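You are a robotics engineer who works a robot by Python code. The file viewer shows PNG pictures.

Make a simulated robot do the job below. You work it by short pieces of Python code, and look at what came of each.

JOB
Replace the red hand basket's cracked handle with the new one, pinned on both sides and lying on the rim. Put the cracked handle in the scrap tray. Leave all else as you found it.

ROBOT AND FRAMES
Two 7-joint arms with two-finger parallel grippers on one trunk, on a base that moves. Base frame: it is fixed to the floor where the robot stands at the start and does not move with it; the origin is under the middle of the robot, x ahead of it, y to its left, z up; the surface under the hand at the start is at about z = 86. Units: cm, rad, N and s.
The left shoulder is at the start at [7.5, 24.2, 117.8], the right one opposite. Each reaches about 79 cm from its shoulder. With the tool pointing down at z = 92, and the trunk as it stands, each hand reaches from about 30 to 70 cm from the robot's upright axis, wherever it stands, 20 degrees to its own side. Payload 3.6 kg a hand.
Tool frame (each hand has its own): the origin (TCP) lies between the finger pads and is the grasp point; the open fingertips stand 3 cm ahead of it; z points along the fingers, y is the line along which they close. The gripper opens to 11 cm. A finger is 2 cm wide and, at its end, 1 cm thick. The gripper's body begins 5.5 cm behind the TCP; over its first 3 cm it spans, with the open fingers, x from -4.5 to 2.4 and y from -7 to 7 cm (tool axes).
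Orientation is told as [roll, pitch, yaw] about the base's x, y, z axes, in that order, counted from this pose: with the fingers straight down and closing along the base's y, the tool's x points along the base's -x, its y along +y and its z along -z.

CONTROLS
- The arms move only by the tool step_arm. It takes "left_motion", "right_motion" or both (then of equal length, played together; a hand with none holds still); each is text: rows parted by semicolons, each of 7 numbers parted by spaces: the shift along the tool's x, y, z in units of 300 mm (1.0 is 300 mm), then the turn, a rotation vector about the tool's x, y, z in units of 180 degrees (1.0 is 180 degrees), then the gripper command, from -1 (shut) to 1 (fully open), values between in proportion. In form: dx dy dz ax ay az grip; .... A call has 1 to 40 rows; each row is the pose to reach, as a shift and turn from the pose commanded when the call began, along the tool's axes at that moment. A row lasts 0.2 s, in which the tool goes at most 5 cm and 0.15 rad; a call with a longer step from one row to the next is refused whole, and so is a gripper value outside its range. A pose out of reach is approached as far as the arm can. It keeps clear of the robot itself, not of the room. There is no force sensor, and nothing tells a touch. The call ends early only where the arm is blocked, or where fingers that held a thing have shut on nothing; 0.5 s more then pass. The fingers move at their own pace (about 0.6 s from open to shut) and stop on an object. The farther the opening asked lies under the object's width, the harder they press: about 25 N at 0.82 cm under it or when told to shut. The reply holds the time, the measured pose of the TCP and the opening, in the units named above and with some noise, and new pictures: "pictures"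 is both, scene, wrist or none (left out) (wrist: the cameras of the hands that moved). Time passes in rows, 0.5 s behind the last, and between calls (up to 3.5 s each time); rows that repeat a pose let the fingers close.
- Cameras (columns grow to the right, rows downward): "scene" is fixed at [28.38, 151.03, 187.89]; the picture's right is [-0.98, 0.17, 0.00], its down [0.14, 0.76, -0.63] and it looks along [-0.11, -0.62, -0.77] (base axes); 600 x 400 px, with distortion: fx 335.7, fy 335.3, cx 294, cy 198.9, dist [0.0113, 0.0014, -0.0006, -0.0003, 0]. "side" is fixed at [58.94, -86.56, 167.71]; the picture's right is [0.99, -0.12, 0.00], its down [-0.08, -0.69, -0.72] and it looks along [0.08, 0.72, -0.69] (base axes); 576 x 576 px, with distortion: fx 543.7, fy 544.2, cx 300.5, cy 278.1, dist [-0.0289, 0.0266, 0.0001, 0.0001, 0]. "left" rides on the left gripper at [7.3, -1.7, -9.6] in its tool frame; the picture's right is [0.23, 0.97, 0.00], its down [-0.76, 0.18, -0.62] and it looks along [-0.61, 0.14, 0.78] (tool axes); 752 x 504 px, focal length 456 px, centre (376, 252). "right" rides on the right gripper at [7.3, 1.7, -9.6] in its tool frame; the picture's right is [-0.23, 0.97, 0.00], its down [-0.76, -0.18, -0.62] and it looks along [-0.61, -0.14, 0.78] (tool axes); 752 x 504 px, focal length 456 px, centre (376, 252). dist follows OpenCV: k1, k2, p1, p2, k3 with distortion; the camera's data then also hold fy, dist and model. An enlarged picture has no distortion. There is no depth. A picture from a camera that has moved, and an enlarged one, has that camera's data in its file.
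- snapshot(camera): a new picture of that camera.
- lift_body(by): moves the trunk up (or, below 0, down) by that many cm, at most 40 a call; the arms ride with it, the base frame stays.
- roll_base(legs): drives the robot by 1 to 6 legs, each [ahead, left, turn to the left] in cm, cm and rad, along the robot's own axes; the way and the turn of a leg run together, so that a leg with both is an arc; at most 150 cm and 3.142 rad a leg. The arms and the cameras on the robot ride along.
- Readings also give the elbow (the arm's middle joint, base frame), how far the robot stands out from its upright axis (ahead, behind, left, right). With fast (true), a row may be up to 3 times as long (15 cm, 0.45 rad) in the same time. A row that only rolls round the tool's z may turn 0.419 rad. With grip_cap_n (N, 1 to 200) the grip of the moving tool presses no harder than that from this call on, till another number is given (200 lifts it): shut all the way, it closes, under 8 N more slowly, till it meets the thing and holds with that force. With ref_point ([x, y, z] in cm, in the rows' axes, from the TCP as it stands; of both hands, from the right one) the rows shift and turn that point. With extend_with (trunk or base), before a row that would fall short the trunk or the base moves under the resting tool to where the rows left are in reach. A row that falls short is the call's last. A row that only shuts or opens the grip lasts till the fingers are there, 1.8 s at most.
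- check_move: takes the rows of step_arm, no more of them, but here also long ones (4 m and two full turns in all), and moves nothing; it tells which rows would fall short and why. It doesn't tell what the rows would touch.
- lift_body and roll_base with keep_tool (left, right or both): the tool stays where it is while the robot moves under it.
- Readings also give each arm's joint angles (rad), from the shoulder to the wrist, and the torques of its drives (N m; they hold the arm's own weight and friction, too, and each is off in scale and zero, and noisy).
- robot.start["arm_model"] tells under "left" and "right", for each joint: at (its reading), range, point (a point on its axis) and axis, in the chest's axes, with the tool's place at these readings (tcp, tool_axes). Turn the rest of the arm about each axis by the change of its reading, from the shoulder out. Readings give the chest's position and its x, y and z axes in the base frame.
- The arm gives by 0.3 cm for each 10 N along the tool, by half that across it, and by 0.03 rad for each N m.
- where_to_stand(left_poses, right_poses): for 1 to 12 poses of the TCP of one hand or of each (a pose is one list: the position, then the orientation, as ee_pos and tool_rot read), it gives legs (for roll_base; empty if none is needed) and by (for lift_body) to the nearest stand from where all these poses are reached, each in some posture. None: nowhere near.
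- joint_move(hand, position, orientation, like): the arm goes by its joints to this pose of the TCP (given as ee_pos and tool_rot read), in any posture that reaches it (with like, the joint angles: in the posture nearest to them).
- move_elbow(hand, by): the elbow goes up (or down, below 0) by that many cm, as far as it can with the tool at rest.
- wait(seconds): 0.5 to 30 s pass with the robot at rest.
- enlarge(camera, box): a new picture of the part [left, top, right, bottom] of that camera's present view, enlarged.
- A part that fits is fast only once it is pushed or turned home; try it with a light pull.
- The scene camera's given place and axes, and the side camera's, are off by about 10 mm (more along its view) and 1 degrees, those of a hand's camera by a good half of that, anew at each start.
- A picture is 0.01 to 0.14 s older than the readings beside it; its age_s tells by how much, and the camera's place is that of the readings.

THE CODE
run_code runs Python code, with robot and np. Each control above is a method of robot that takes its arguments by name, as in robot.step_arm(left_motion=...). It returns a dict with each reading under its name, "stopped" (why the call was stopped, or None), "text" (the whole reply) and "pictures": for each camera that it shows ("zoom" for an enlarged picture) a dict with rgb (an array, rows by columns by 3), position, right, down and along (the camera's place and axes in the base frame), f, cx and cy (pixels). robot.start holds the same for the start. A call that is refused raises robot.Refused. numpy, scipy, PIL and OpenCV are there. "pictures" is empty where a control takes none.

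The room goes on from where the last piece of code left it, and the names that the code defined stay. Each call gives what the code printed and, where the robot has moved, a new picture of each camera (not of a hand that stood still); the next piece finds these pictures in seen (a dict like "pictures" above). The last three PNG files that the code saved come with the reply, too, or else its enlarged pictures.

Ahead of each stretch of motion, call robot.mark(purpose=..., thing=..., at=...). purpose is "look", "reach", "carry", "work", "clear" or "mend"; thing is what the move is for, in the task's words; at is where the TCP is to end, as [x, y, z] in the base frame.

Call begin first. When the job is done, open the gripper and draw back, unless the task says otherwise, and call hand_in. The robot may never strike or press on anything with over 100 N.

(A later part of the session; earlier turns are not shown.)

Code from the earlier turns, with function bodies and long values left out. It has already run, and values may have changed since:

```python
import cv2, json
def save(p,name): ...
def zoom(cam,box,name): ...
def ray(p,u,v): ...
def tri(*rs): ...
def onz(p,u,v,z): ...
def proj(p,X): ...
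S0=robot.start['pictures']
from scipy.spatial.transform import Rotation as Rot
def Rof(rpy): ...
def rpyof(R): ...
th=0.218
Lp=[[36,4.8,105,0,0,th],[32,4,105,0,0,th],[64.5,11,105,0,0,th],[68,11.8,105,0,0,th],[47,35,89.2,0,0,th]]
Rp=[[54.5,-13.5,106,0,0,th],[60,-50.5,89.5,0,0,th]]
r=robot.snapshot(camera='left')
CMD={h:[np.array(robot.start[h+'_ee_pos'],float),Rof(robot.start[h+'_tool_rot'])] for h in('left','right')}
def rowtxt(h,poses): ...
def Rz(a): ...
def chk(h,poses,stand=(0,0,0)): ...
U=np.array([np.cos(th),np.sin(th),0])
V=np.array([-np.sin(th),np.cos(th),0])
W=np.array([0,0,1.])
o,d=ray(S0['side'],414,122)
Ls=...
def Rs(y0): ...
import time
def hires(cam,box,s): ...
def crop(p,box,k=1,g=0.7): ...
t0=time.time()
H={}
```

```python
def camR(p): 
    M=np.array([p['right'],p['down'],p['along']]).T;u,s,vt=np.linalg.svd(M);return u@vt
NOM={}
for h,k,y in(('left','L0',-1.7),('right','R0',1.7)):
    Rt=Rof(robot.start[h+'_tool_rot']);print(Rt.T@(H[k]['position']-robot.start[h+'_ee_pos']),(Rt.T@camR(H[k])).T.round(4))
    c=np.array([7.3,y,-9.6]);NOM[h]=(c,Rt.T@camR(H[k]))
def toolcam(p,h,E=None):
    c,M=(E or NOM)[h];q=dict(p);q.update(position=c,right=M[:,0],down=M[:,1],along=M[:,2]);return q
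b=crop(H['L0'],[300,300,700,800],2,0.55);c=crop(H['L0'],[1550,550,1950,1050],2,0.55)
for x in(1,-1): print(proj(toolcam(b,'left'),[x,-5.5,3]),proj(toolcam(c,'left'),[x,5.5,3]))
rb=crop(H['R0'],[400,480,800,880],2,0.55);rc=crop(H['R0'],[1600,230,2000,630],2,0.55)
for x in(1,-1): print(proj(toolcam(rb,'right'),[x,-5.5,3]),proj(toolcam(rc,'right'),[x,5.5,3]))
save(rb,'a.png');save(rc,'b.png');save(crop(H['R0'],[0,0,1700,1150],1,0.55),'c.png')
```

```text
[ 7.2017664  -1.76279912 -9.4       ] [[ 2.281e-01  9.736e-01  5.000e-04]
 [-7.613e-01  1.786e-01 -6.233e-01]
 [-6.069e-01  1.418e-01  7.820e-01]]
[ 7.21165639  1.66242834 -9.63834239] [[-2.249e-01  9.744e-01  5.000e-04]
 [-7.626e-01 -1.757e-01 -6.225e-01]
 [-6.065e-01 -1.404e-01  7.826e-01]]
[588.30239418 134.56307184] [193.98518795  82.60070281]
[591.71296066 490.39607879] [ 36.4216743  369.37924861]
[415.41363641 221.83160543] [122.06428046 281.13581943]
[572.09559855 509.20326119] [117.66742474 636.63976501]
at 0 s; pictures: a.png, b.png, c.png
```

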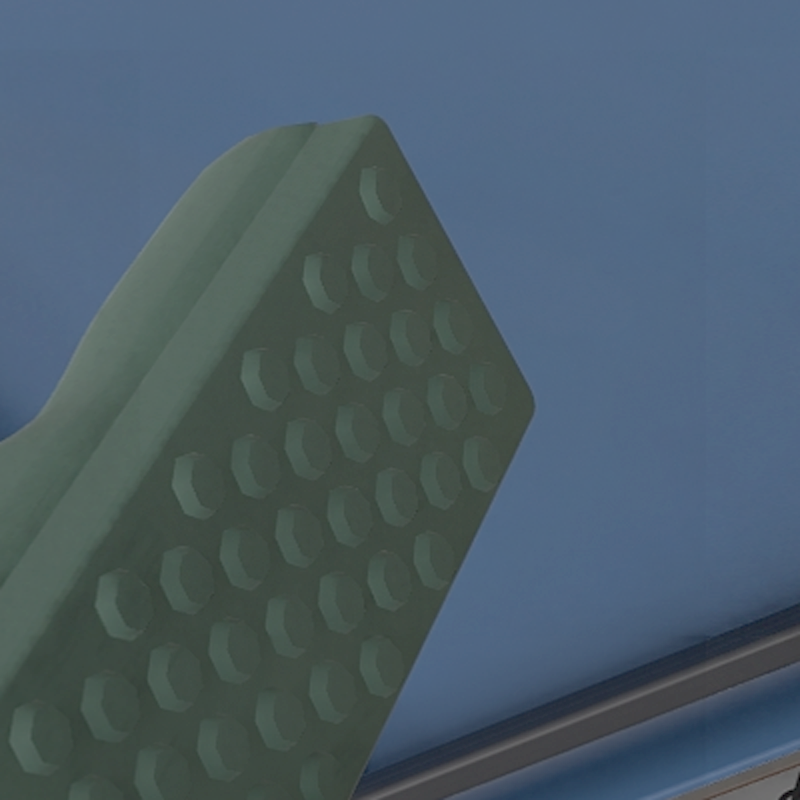

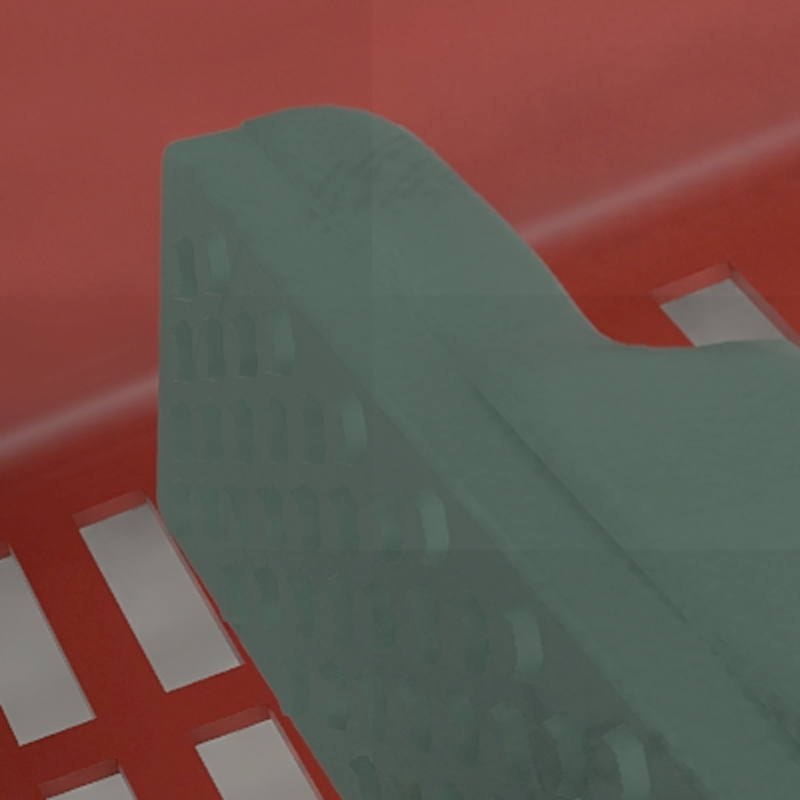

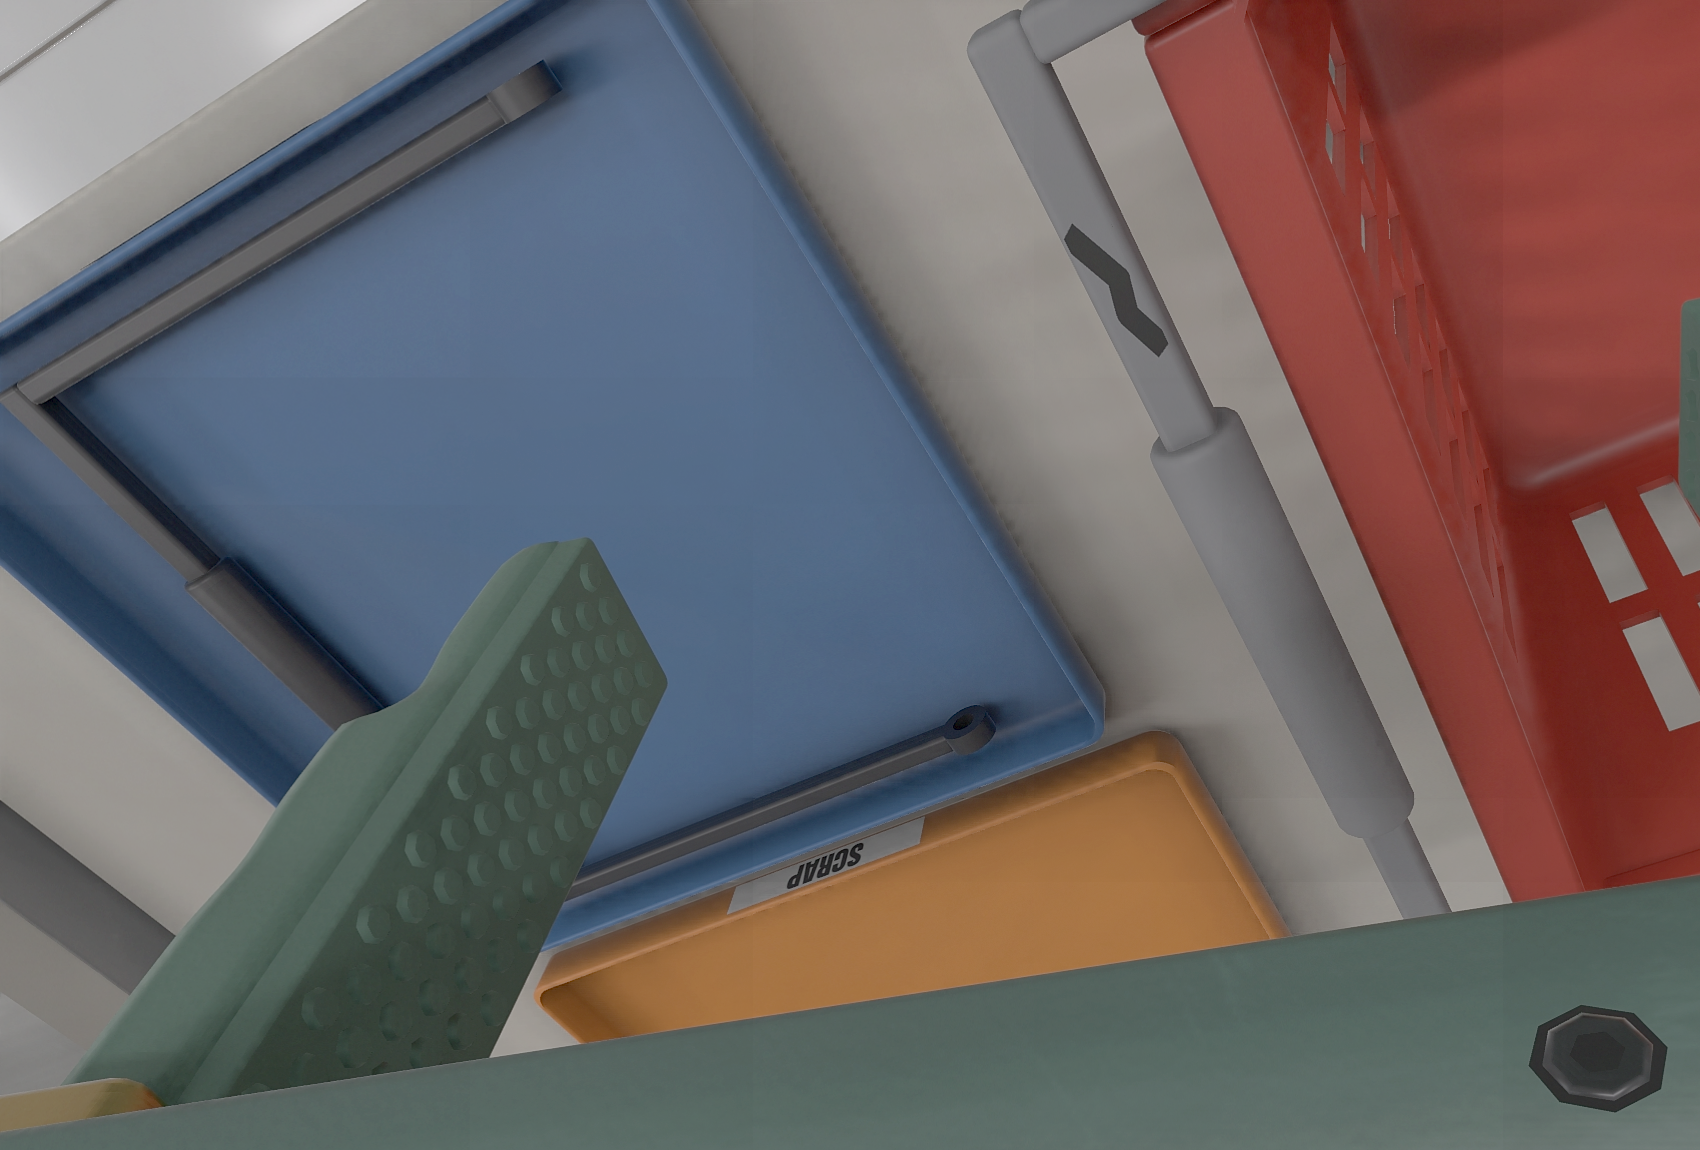

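```python
from scipy.spatial.transform import Slerp
GAP={'left':11.,'right':11.}
CMD['left']=[np.array([43.85,27.28,116.9]),Rof([0,0,0.0007])];CMD['right']=[np.array([45.65,-15.68,117.15]),Rof([0,0,0])]
LOG=[];POSE0={h:[CMD[h][0].copy(),CMD[h][1].copy()] for h in CMD}
H['L0']['cmd']=POSE0['left'];H['R0']['cmd']=POSE0['right']
def dense(h,wps,rad):
    P0,Rr=CMD[h];X=[np.r_[P0,0,0,0,GAP[h]]]
    for P,R,g in wps: X.append(np.r_[P,Rot.from_matrix(Rr.T@R).as_rotvec(),X[-1][6] if g is None else g])
    X=np.array(X);out=[X[0]]
    for i in range(1,len(X)-1):
        a,b,c=X[i-1:i+2];la=np.linalg.norm((b-a)[:3]);lc=np.linalg.norm((c-b)[:3])
        p=b+(a-b)*min(.5,rad/max(la,1e-6));q=b+(c-b)*min(.5,rad/max(lc,1e-6))
        out+=[(1-t)**2*p+2*t*(1-t)*b+t*t*q for t in np.linspace(0,1,12)]
    out.append(X[-1]);return np.array(out)
def plan(left=None,right=None,v=3.5,w=0.12,rad=3,nmin=1):
    D={};n=nmin
    for h,wps in(('left',left),('right',right)):
        if wps is None: continue
        X=dense(h,wps,rad);d=np.diff(X,axis=0)
        s=np.r_[0,np.cumsum(np.maximum(np.linalg.norm(d[:,:3],axis=1)/v,np.linalg.norm(d[:,3:6],axis=1)/w)+1e-7)]
        D[h]=(X,s);n=max(n,int(np.ceil(s[-1]*1.25-1e-3)))
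    assert n<=40,n
    t=np.arange(1,n+1)/n;a=.2
    e=np.where(t<a,t*t/(2*a),np.where(t>1-a,1-a-(1-t)**2/(2*a),t-a/2))/(1-a)
    out={}
    for h,(X,s) in D.items():
        Y=np.array([np.interp(e*s[-1],s,X[:,k]) for k in range(7)]).T
        out[h]=[(y[:3],CMD[h][1]@Rot.from_rotvec(y[3:6]).as_matrix(),float(np.clip(y[6]/5.5-1,-1,1))) for y in Y]
    return out
def brief(r):
    print('t',r['clock'],'stopped',r['stopped'],'base',r['robot x, y, heading'],'chest',r['chest position'])
    for h in('left','right'): print(' ',h,r[h+'_ee_pos'],r[h+'_tool_rot'],r[h+'_finger_gap'],'cmd',CMD[h][0].round(2),'q',r[h+'_joint angles'],'tq',r[h+'_joint torques'])
def go(left=None,right=None,check=False,kw={},**k):
    global LAST
    pl=plan(left,right,**k);args={h+'_motion':rowtxt(h,p) for h,p in pl.items()}
    c=robot.check_move(**args)['text']
    if check or 'every row is in reach' not in c: print('CHECK',len(list(pl.values())[0]),c);return None
    r=robot.step_arm(**args,**kw)
    for h,p in pl.items(): CMD[h]=[p[-1][0].copy(),p[-1][1].copy()];GAP[h]=(p[-1][2]+1)*5.5
    LAST=r;LOG.append((r,{h:[CMD[h][0].copy(),CMD[h][1].copy()] for h in CMD}));brief(r)
    if r['stopped']: print(r['text'])
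    return r
def shot(name,cam,box,s):
    H[name]=hires(cam,box,s)
    if cam in CMD: H[name]['cmd']=[CMD[cam][0].copy(),CMD[cam][1].copy()];H[name]['read']=LAST
    return H[name]
Rth=Rof([0,0,th])
robot.mark(purpose='reach',thing="cracked handle and its near pin",at=[35.9,4.8,105.3])
r=go(left=[([35.9,4.8,110.5],Rth,4.)],right=[([54.5,-13.5,110.5],Rth,4.)])
shot('L1','left',[0,0,752,420],3);shot('R1','right',[0,0,752,420],3)
save(crop(H['L1'],[0,0,2256,1150],1,0.6),'a.png');save(crop(H['R1'],[0,0,2256,1150],1,0.6),'b.png')
```

```text
CHECK 9 right hand would fall short: row 9 (row 9: joint 7 at its end (1 is at the shoulder); short by 0.5 cm and 0.017 rad; another posture of the arm reaches the last pose; with extend_with the robot looks for a place from which the rows are in reach)
Traceback (most recent call last):
  File "code10", line 50, in <module>
    shot('L1','left',[0,0,752,420],3);shot('R1','right',[0,0,752,420],3)
    ~~~~^^^^^^^^^^^^^^^^^^^^^^^^^^^^^
  File "code10", line 45, in shot
    if cam in CMD: H[name]['cmd']=[CMD[cam][0].copy(),CMD[cam][1].copy()];H[name]['read']=LAST
                                                                                          ^^^^
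NameError: name 'LAST' is not defined
at 0 s; pictures: scene, side, 123_zoom.png, 124_zoom.png, 125_zoom.png
```

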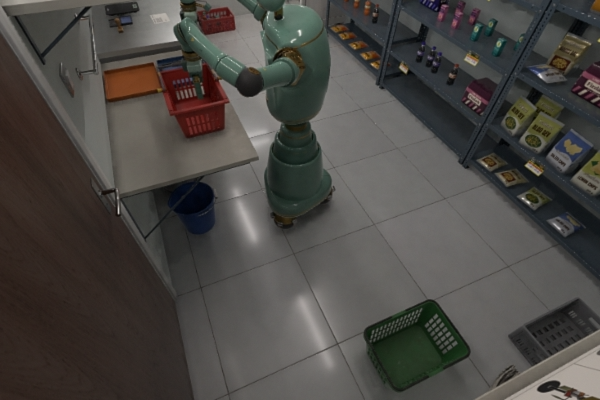

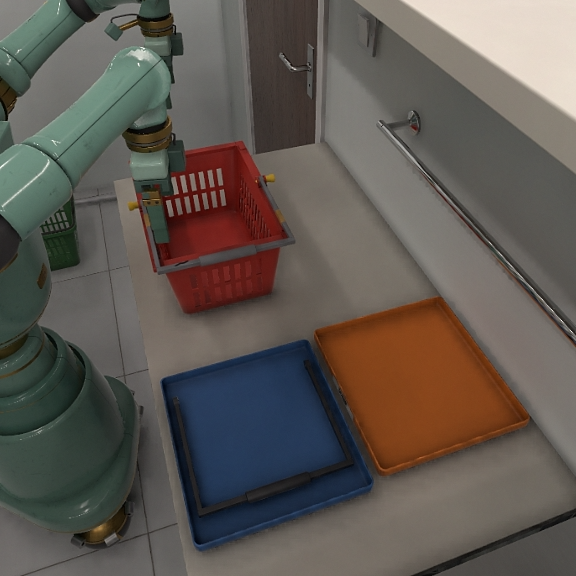

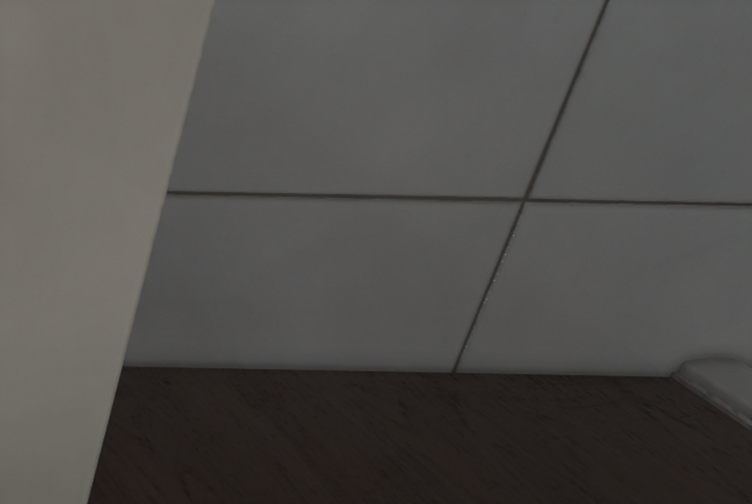

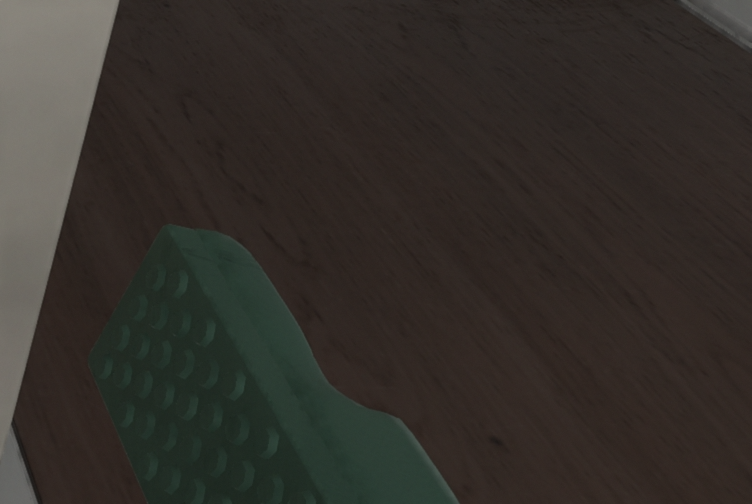

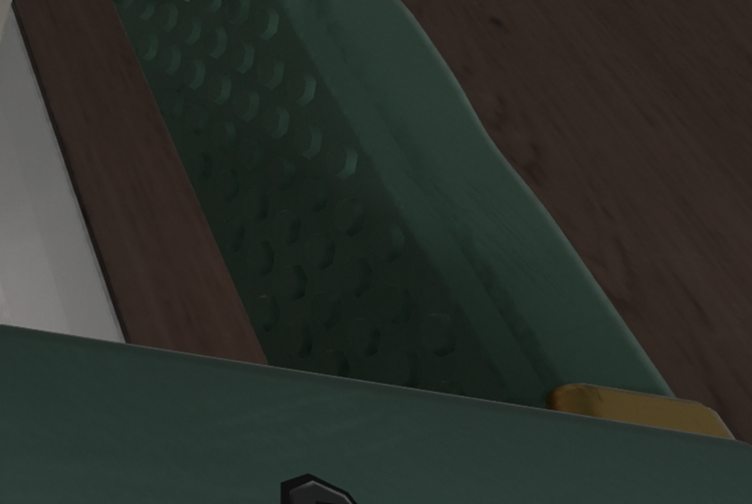

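```python
def Rt(yaw,lean=0,axis=None):
    "lean>0: fingers point along +U (wrist leans to the robot)"
    ax=V if axis is None else axis
    return Rot.from_rotvec(-lean*ax).as_matrix()@Rof([0,0,yaw])
for lean in(0,.1,.2,.26):
  for du in(0,-1.5):
    for dy in (0,0.06):
        G=np.array([54.5,-13.5,0])+du*U
        print(lean,du,dy,end=' ');go(right=[(G+110.5*W,Rt(th+dy,lean),4.),(G+105.3*W,Rt(th+dy,lean),4.)],check=True)
def e(R): return list(rpyof(R))
def Rs2(): return [[54,-13.6,105.5,*e(Rt(th,.2))],[56,-20,109,*e(Rt(th,.2))],[75.7,-33,95,*e(Rz(-np.pi/2)@Rt(th,.2))],[76.1,-33,89.6,*e(Rz(-np.pi/2)@Rt(th,.2))],[76.1,-33,95,*e(Rz(-np.pi/2)@Rt(th,.2))],[59,-50.7,95,*e(Rt(th-np.pi,.26))],[59,-50.7,89.5,*e(Rt(th-np.pi,.26))],[58,-45,108,*e(Rt(th-np.pi,.26))],[53,-13.8,108,*e(Rt(th-np.pi,.26))],[53,-13.8,105.5,*e(Rt(th-np.pi,.26))]]
for st in [(12,-4,0),(13,-4,0),(12,-4,0.1),(14,-6,0)]:
    print(st)
    print(' L',chk('left',Ls[6:],st)['text'][:150])
    print(' R',chk('right',Rs2(),st)['text'][:150])
save(crop(hires('side',[90,0,200,70],6),[0,0,660,420]),'a.png')
```

```text
0 0 0 CHECK 6 every row is in reach
0 0 0.06 CHECK 6 right hand would fall short: row 4, 5 (row 4: joint 7 at its end (1 is at the shoulder); short by 1.5 cm and 0.035 rad; another posture of the arm reaches the last pose; with extend_with the robot looks for a place from which the rows are in reach)
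0 -1.5 0 CHECK 6 every row is in reach
0 -1.5 0.06 CHECK 6 every row is in reach
0.1 0 0 CHECK 6 every row is in reach
0.1 0 0.06 CHECK 6 every row is in reach
0.1 -1.5 0 CHECK 6 every row is in reach
0.1 -1.5 0.06 CHECK 6 every row is in reach
0.2 0 0 CHECK 6 every row is in reach
0.2 0 0.06 CHECK 6 every row is in reach
0.2 -1.5 0 CHECK 6 every row is in reach
0.2 -1.5 0.06 CHECK 6 every row is in reach
0.26 0 0 CHECK 6 every row is in reach
0.26 0 0.06 CHECK 6 every row is in reach
0.26 -1.5 0 CHECK 6 every row is in reach
0.26 -1.5 0.06 CHECK 6 every row is in reach
(12, -4, 0)
 L every row is in reach
 R every row is in reach
(13, -4, 0)
 L every row is in reach
 R every row is in reach
(12, -4, 0.1)
 L every row is in reach
 R every row is in reach
(14, -6, 0)
 L every row is in reach
 R every row is in reach
at 0 s; pictures: scene, side, a.png
```

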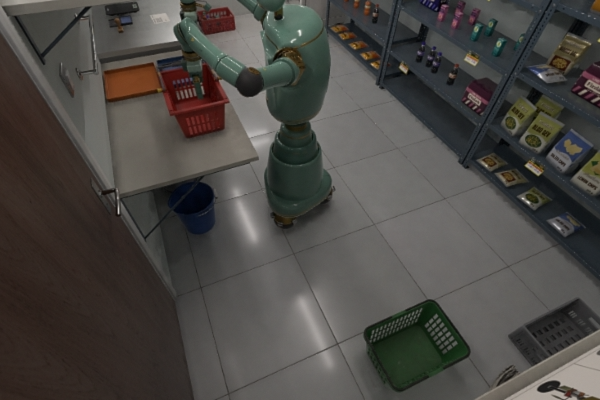

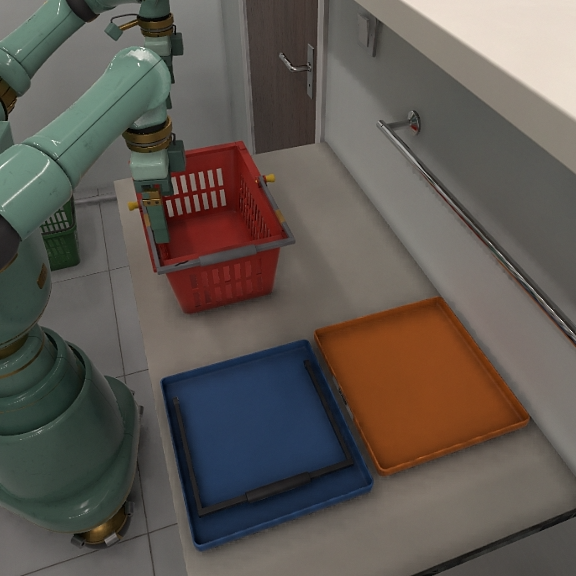

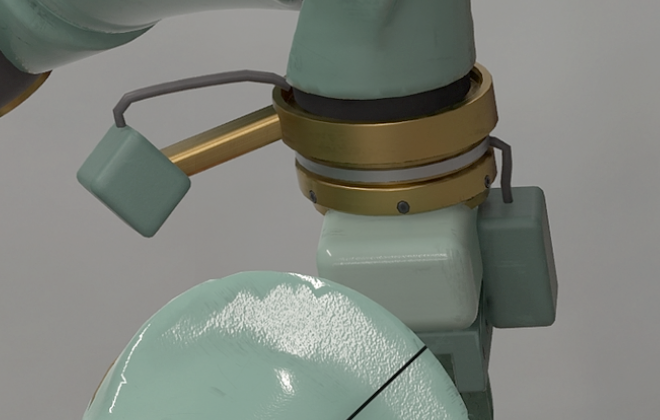

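```python
robot.mark(purpose='reach',thing="cracked handle and its near pin",at=[35.9,4.8,105.3])
r=go(left=[([35.9,4.8,110.5],Rth,4.)],right=[([53.4,-13.75,110.5],Rt(th,.12),4.)])
if r:
    shot('L1','left',[0,0,752,420],3);shot('R1','right',[0,0,752,420],3)
    save(crop(H['L1'],[0,0,2000,1150],1,0.6),'a.png');save(crop(H['R1'],[0,0,2000,1150],1,0.6),'b.png')
```

```text
t 3.0 stopped None base [-0.02, 0.28, 0.003] chest [5.46, -0.02, 118.0]
  left [35.88, 4.95, 110.47] [0.002, -0.002, 0.212] 4.01 cmd [ 35.9   4.8 110.5] q [2.19, 0.403, -1.646, 2.049, 2.557, -1.785, 2.379] tq [12.1, 1.32, 5.34, -3.75, 0.08, 0.09, -0.23]
  right [53.23, -13.72, 110.52] [0.001, -0.121, 0.218] 4.01 cmd [ 53.4  -13.75 110.5 ] q [2.129, 0.529, -1.777, 1.593, -1.869, 1.791, -2.887] tq [17.01, 0.05, 6.87, -2.68, -0.08, -0.08, -0.01]
at 3 s; pictures: scene, right, left, side, a.png, b.png
```

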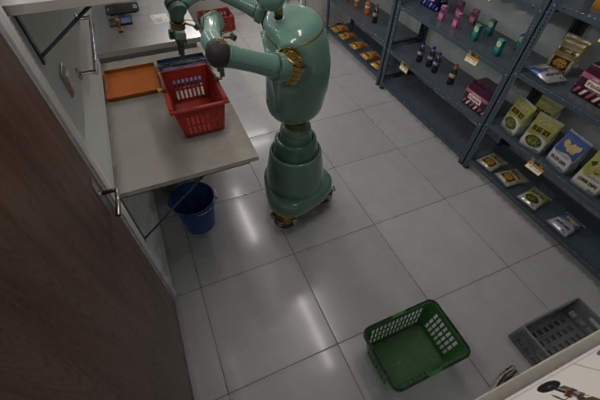

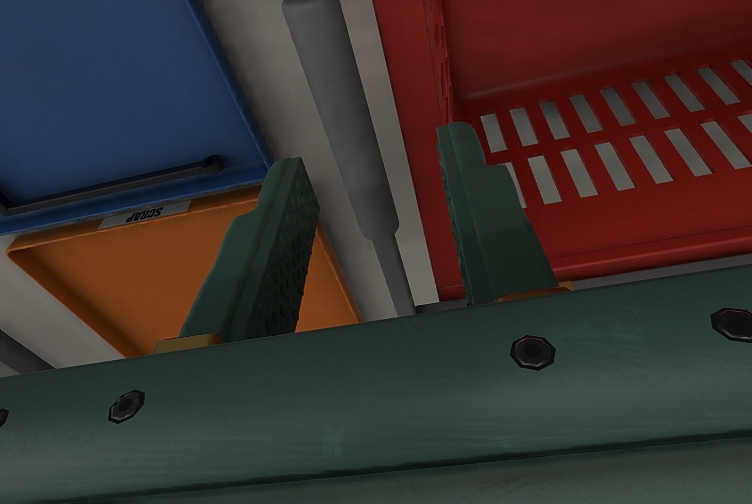

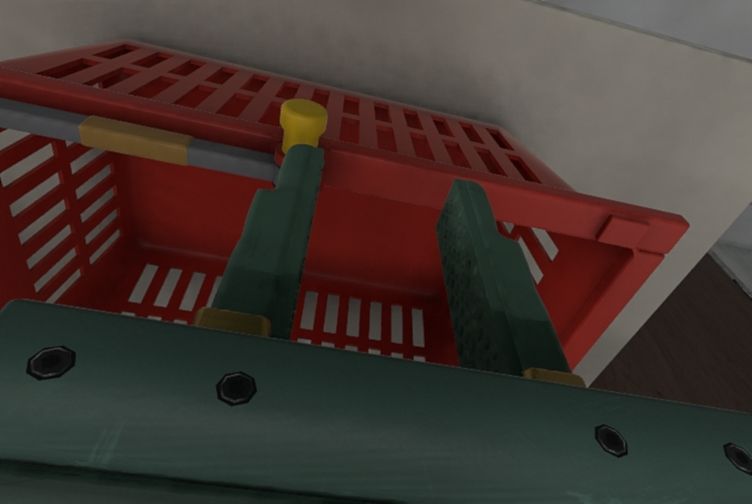

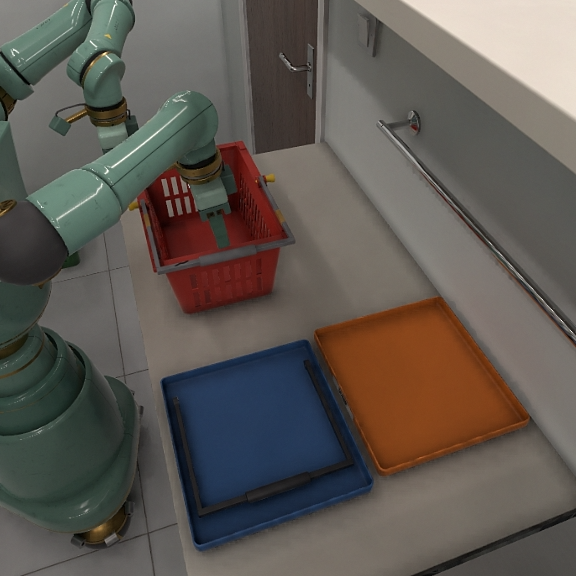

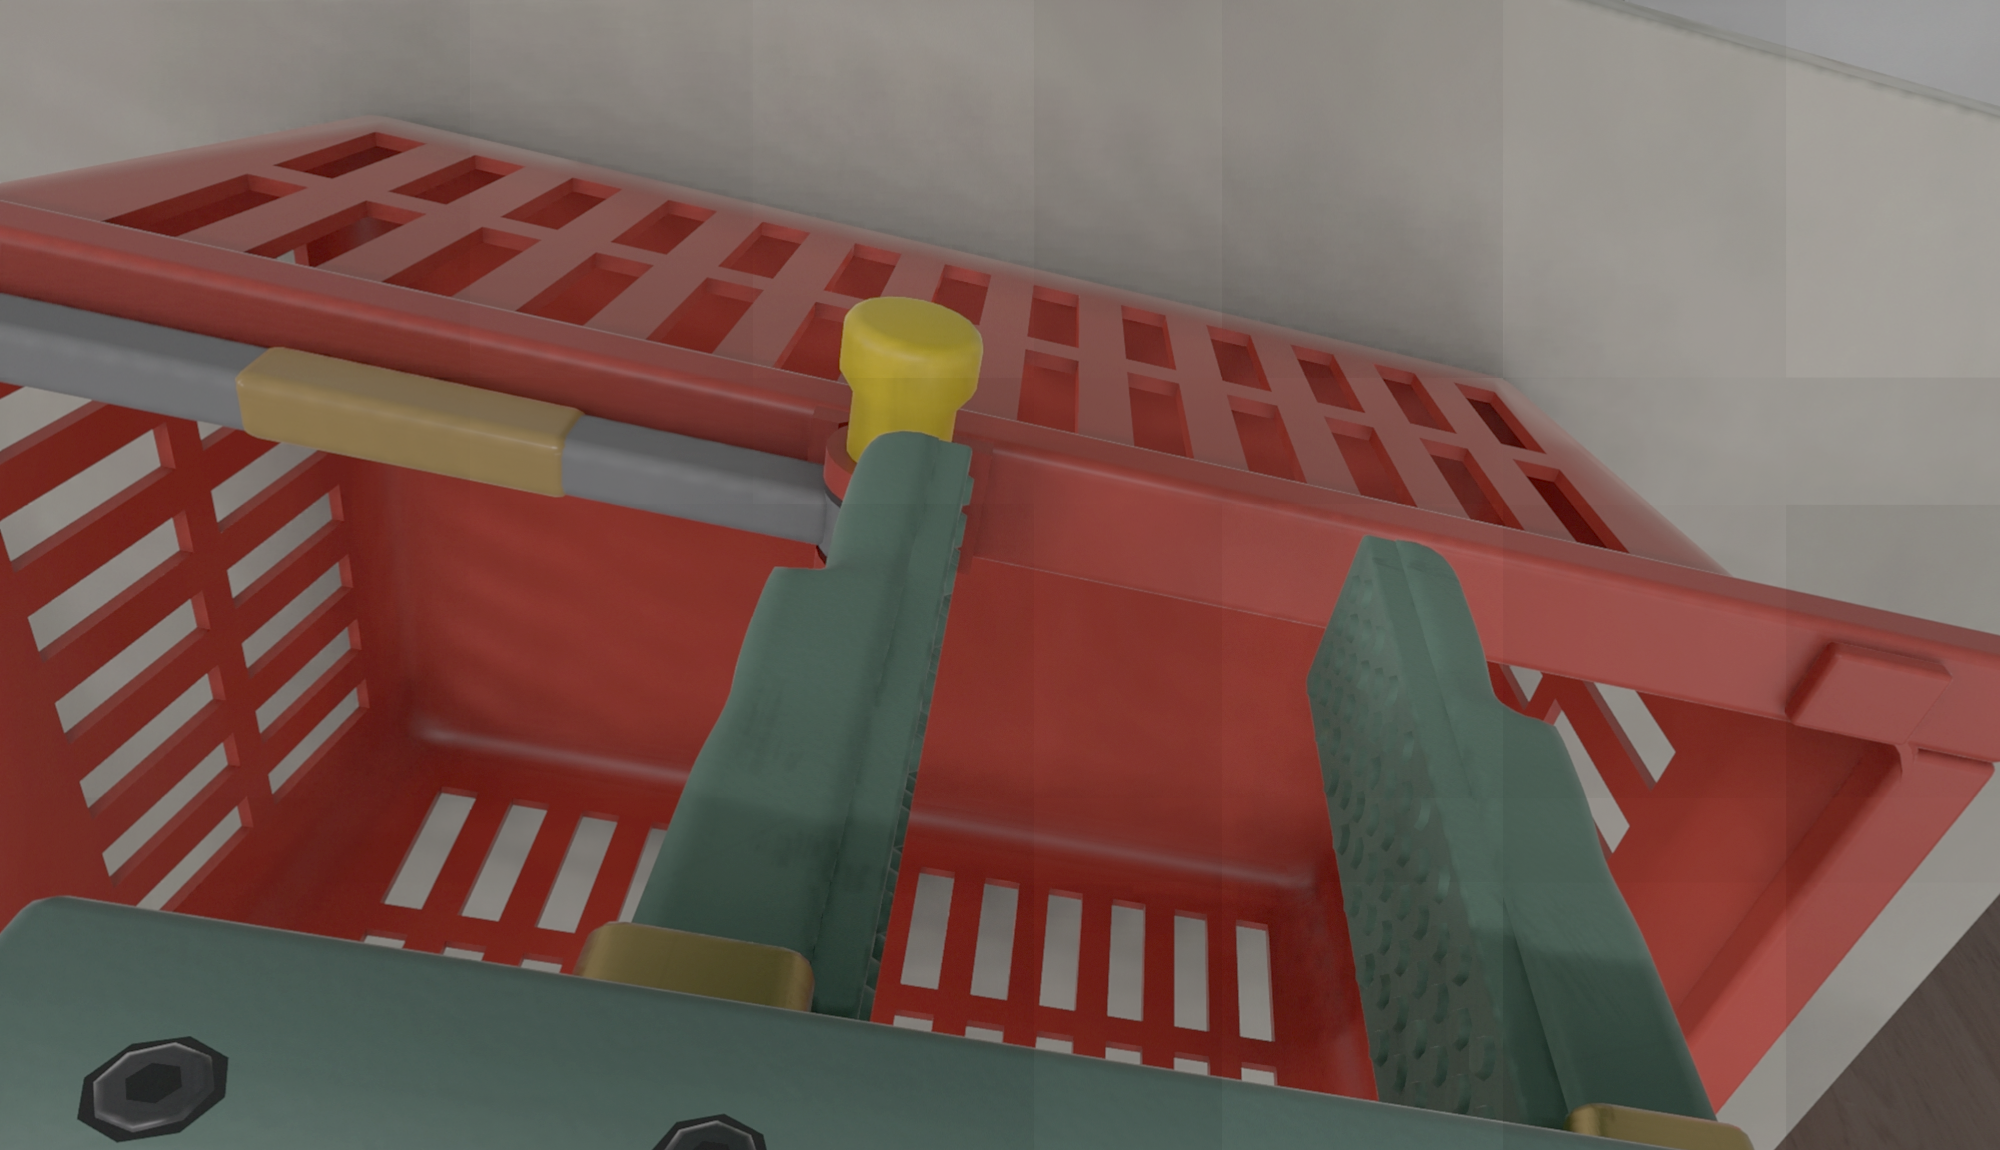

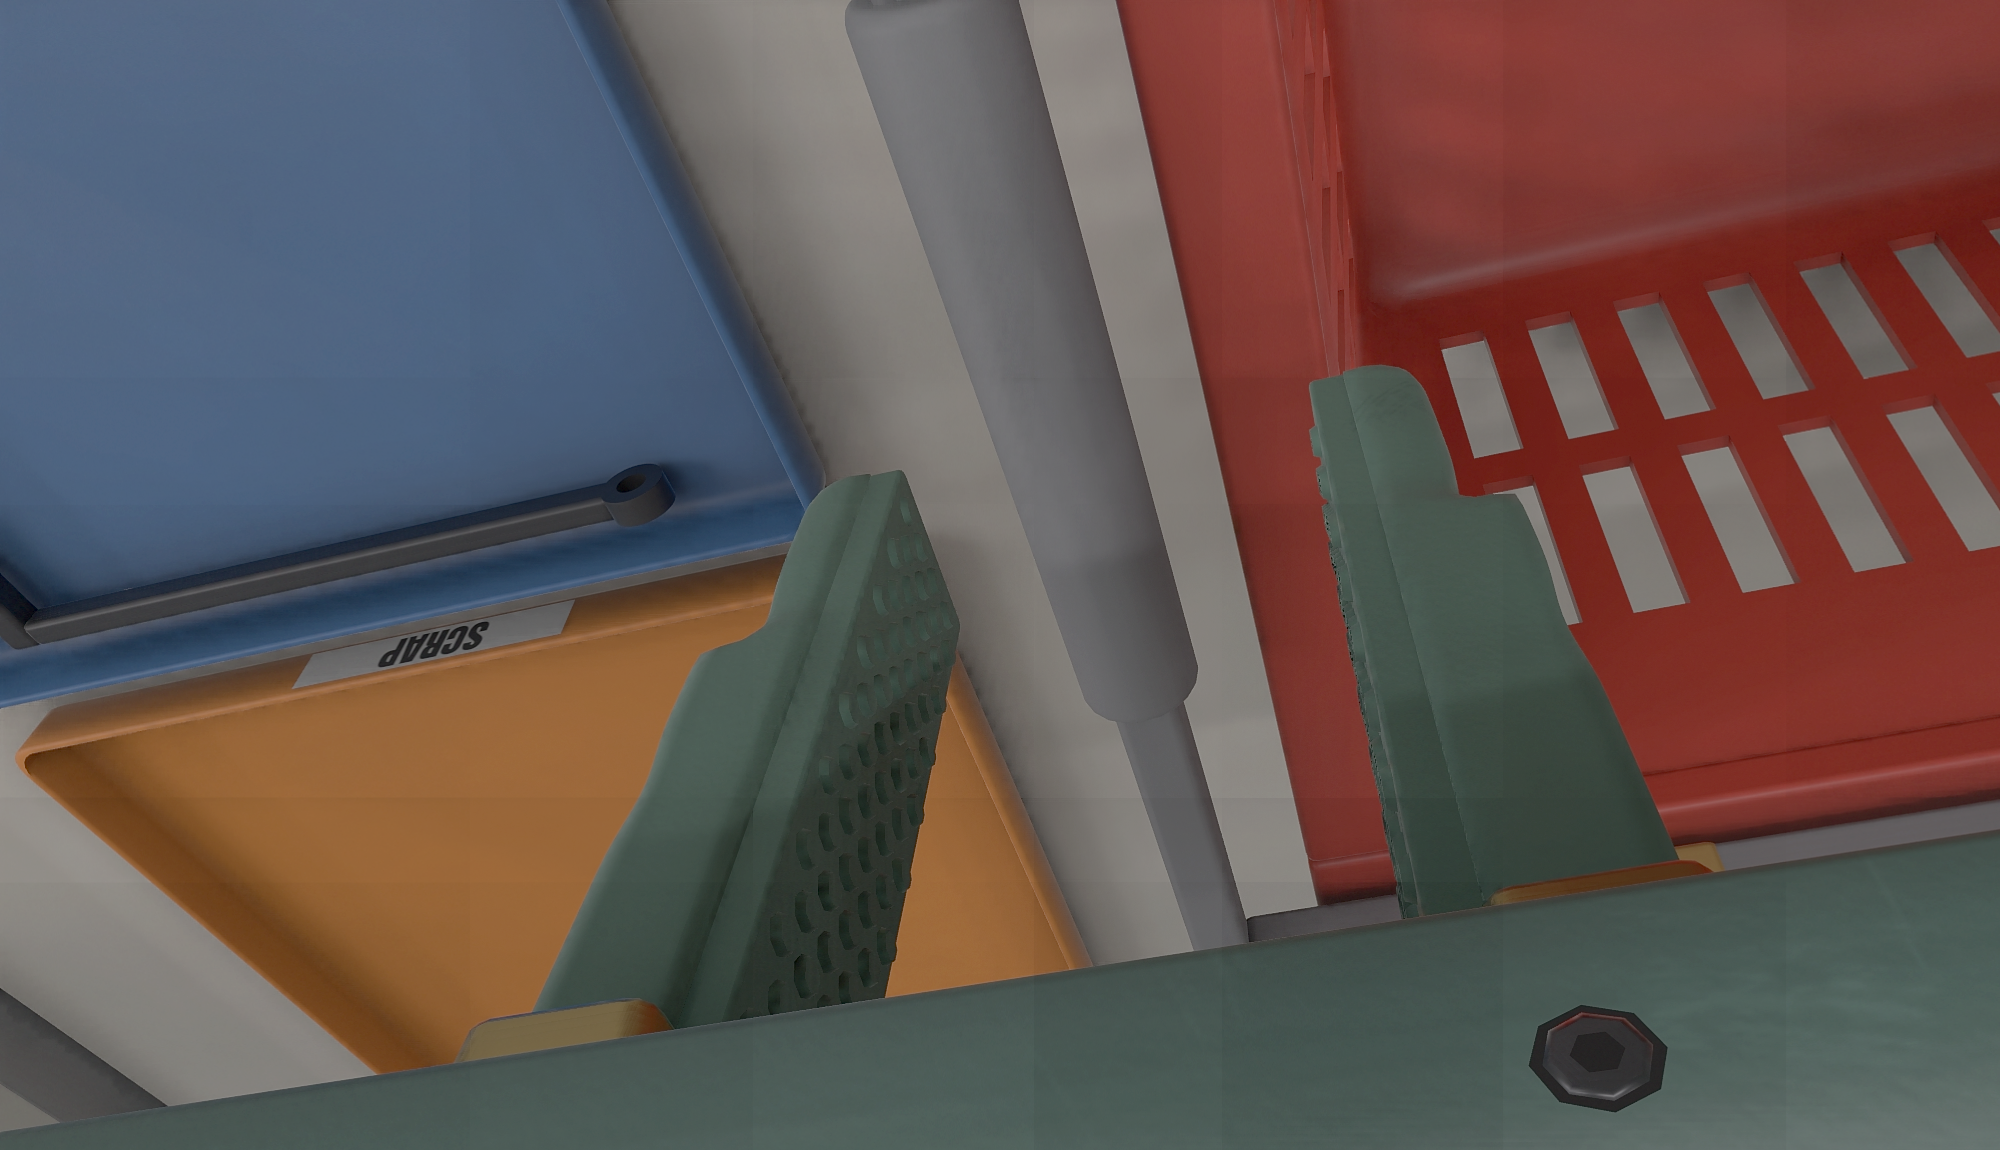

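```python
save(crop(H['L0'],[0,0,1000,950],1,0.6),'a.png')
shot('C1','scene',[150,35,240,140],6);save(crop(H['C1'],[0,0,540,630],2,0.6),'b.png')
save(crop(H['S0t'],[0,0,1560,1080],1,0.7),'c.png')
shot('S1','side',[180,195,260,275],6);
```

```text
at 3 s; pictures: a.png, b.png, c.png
```

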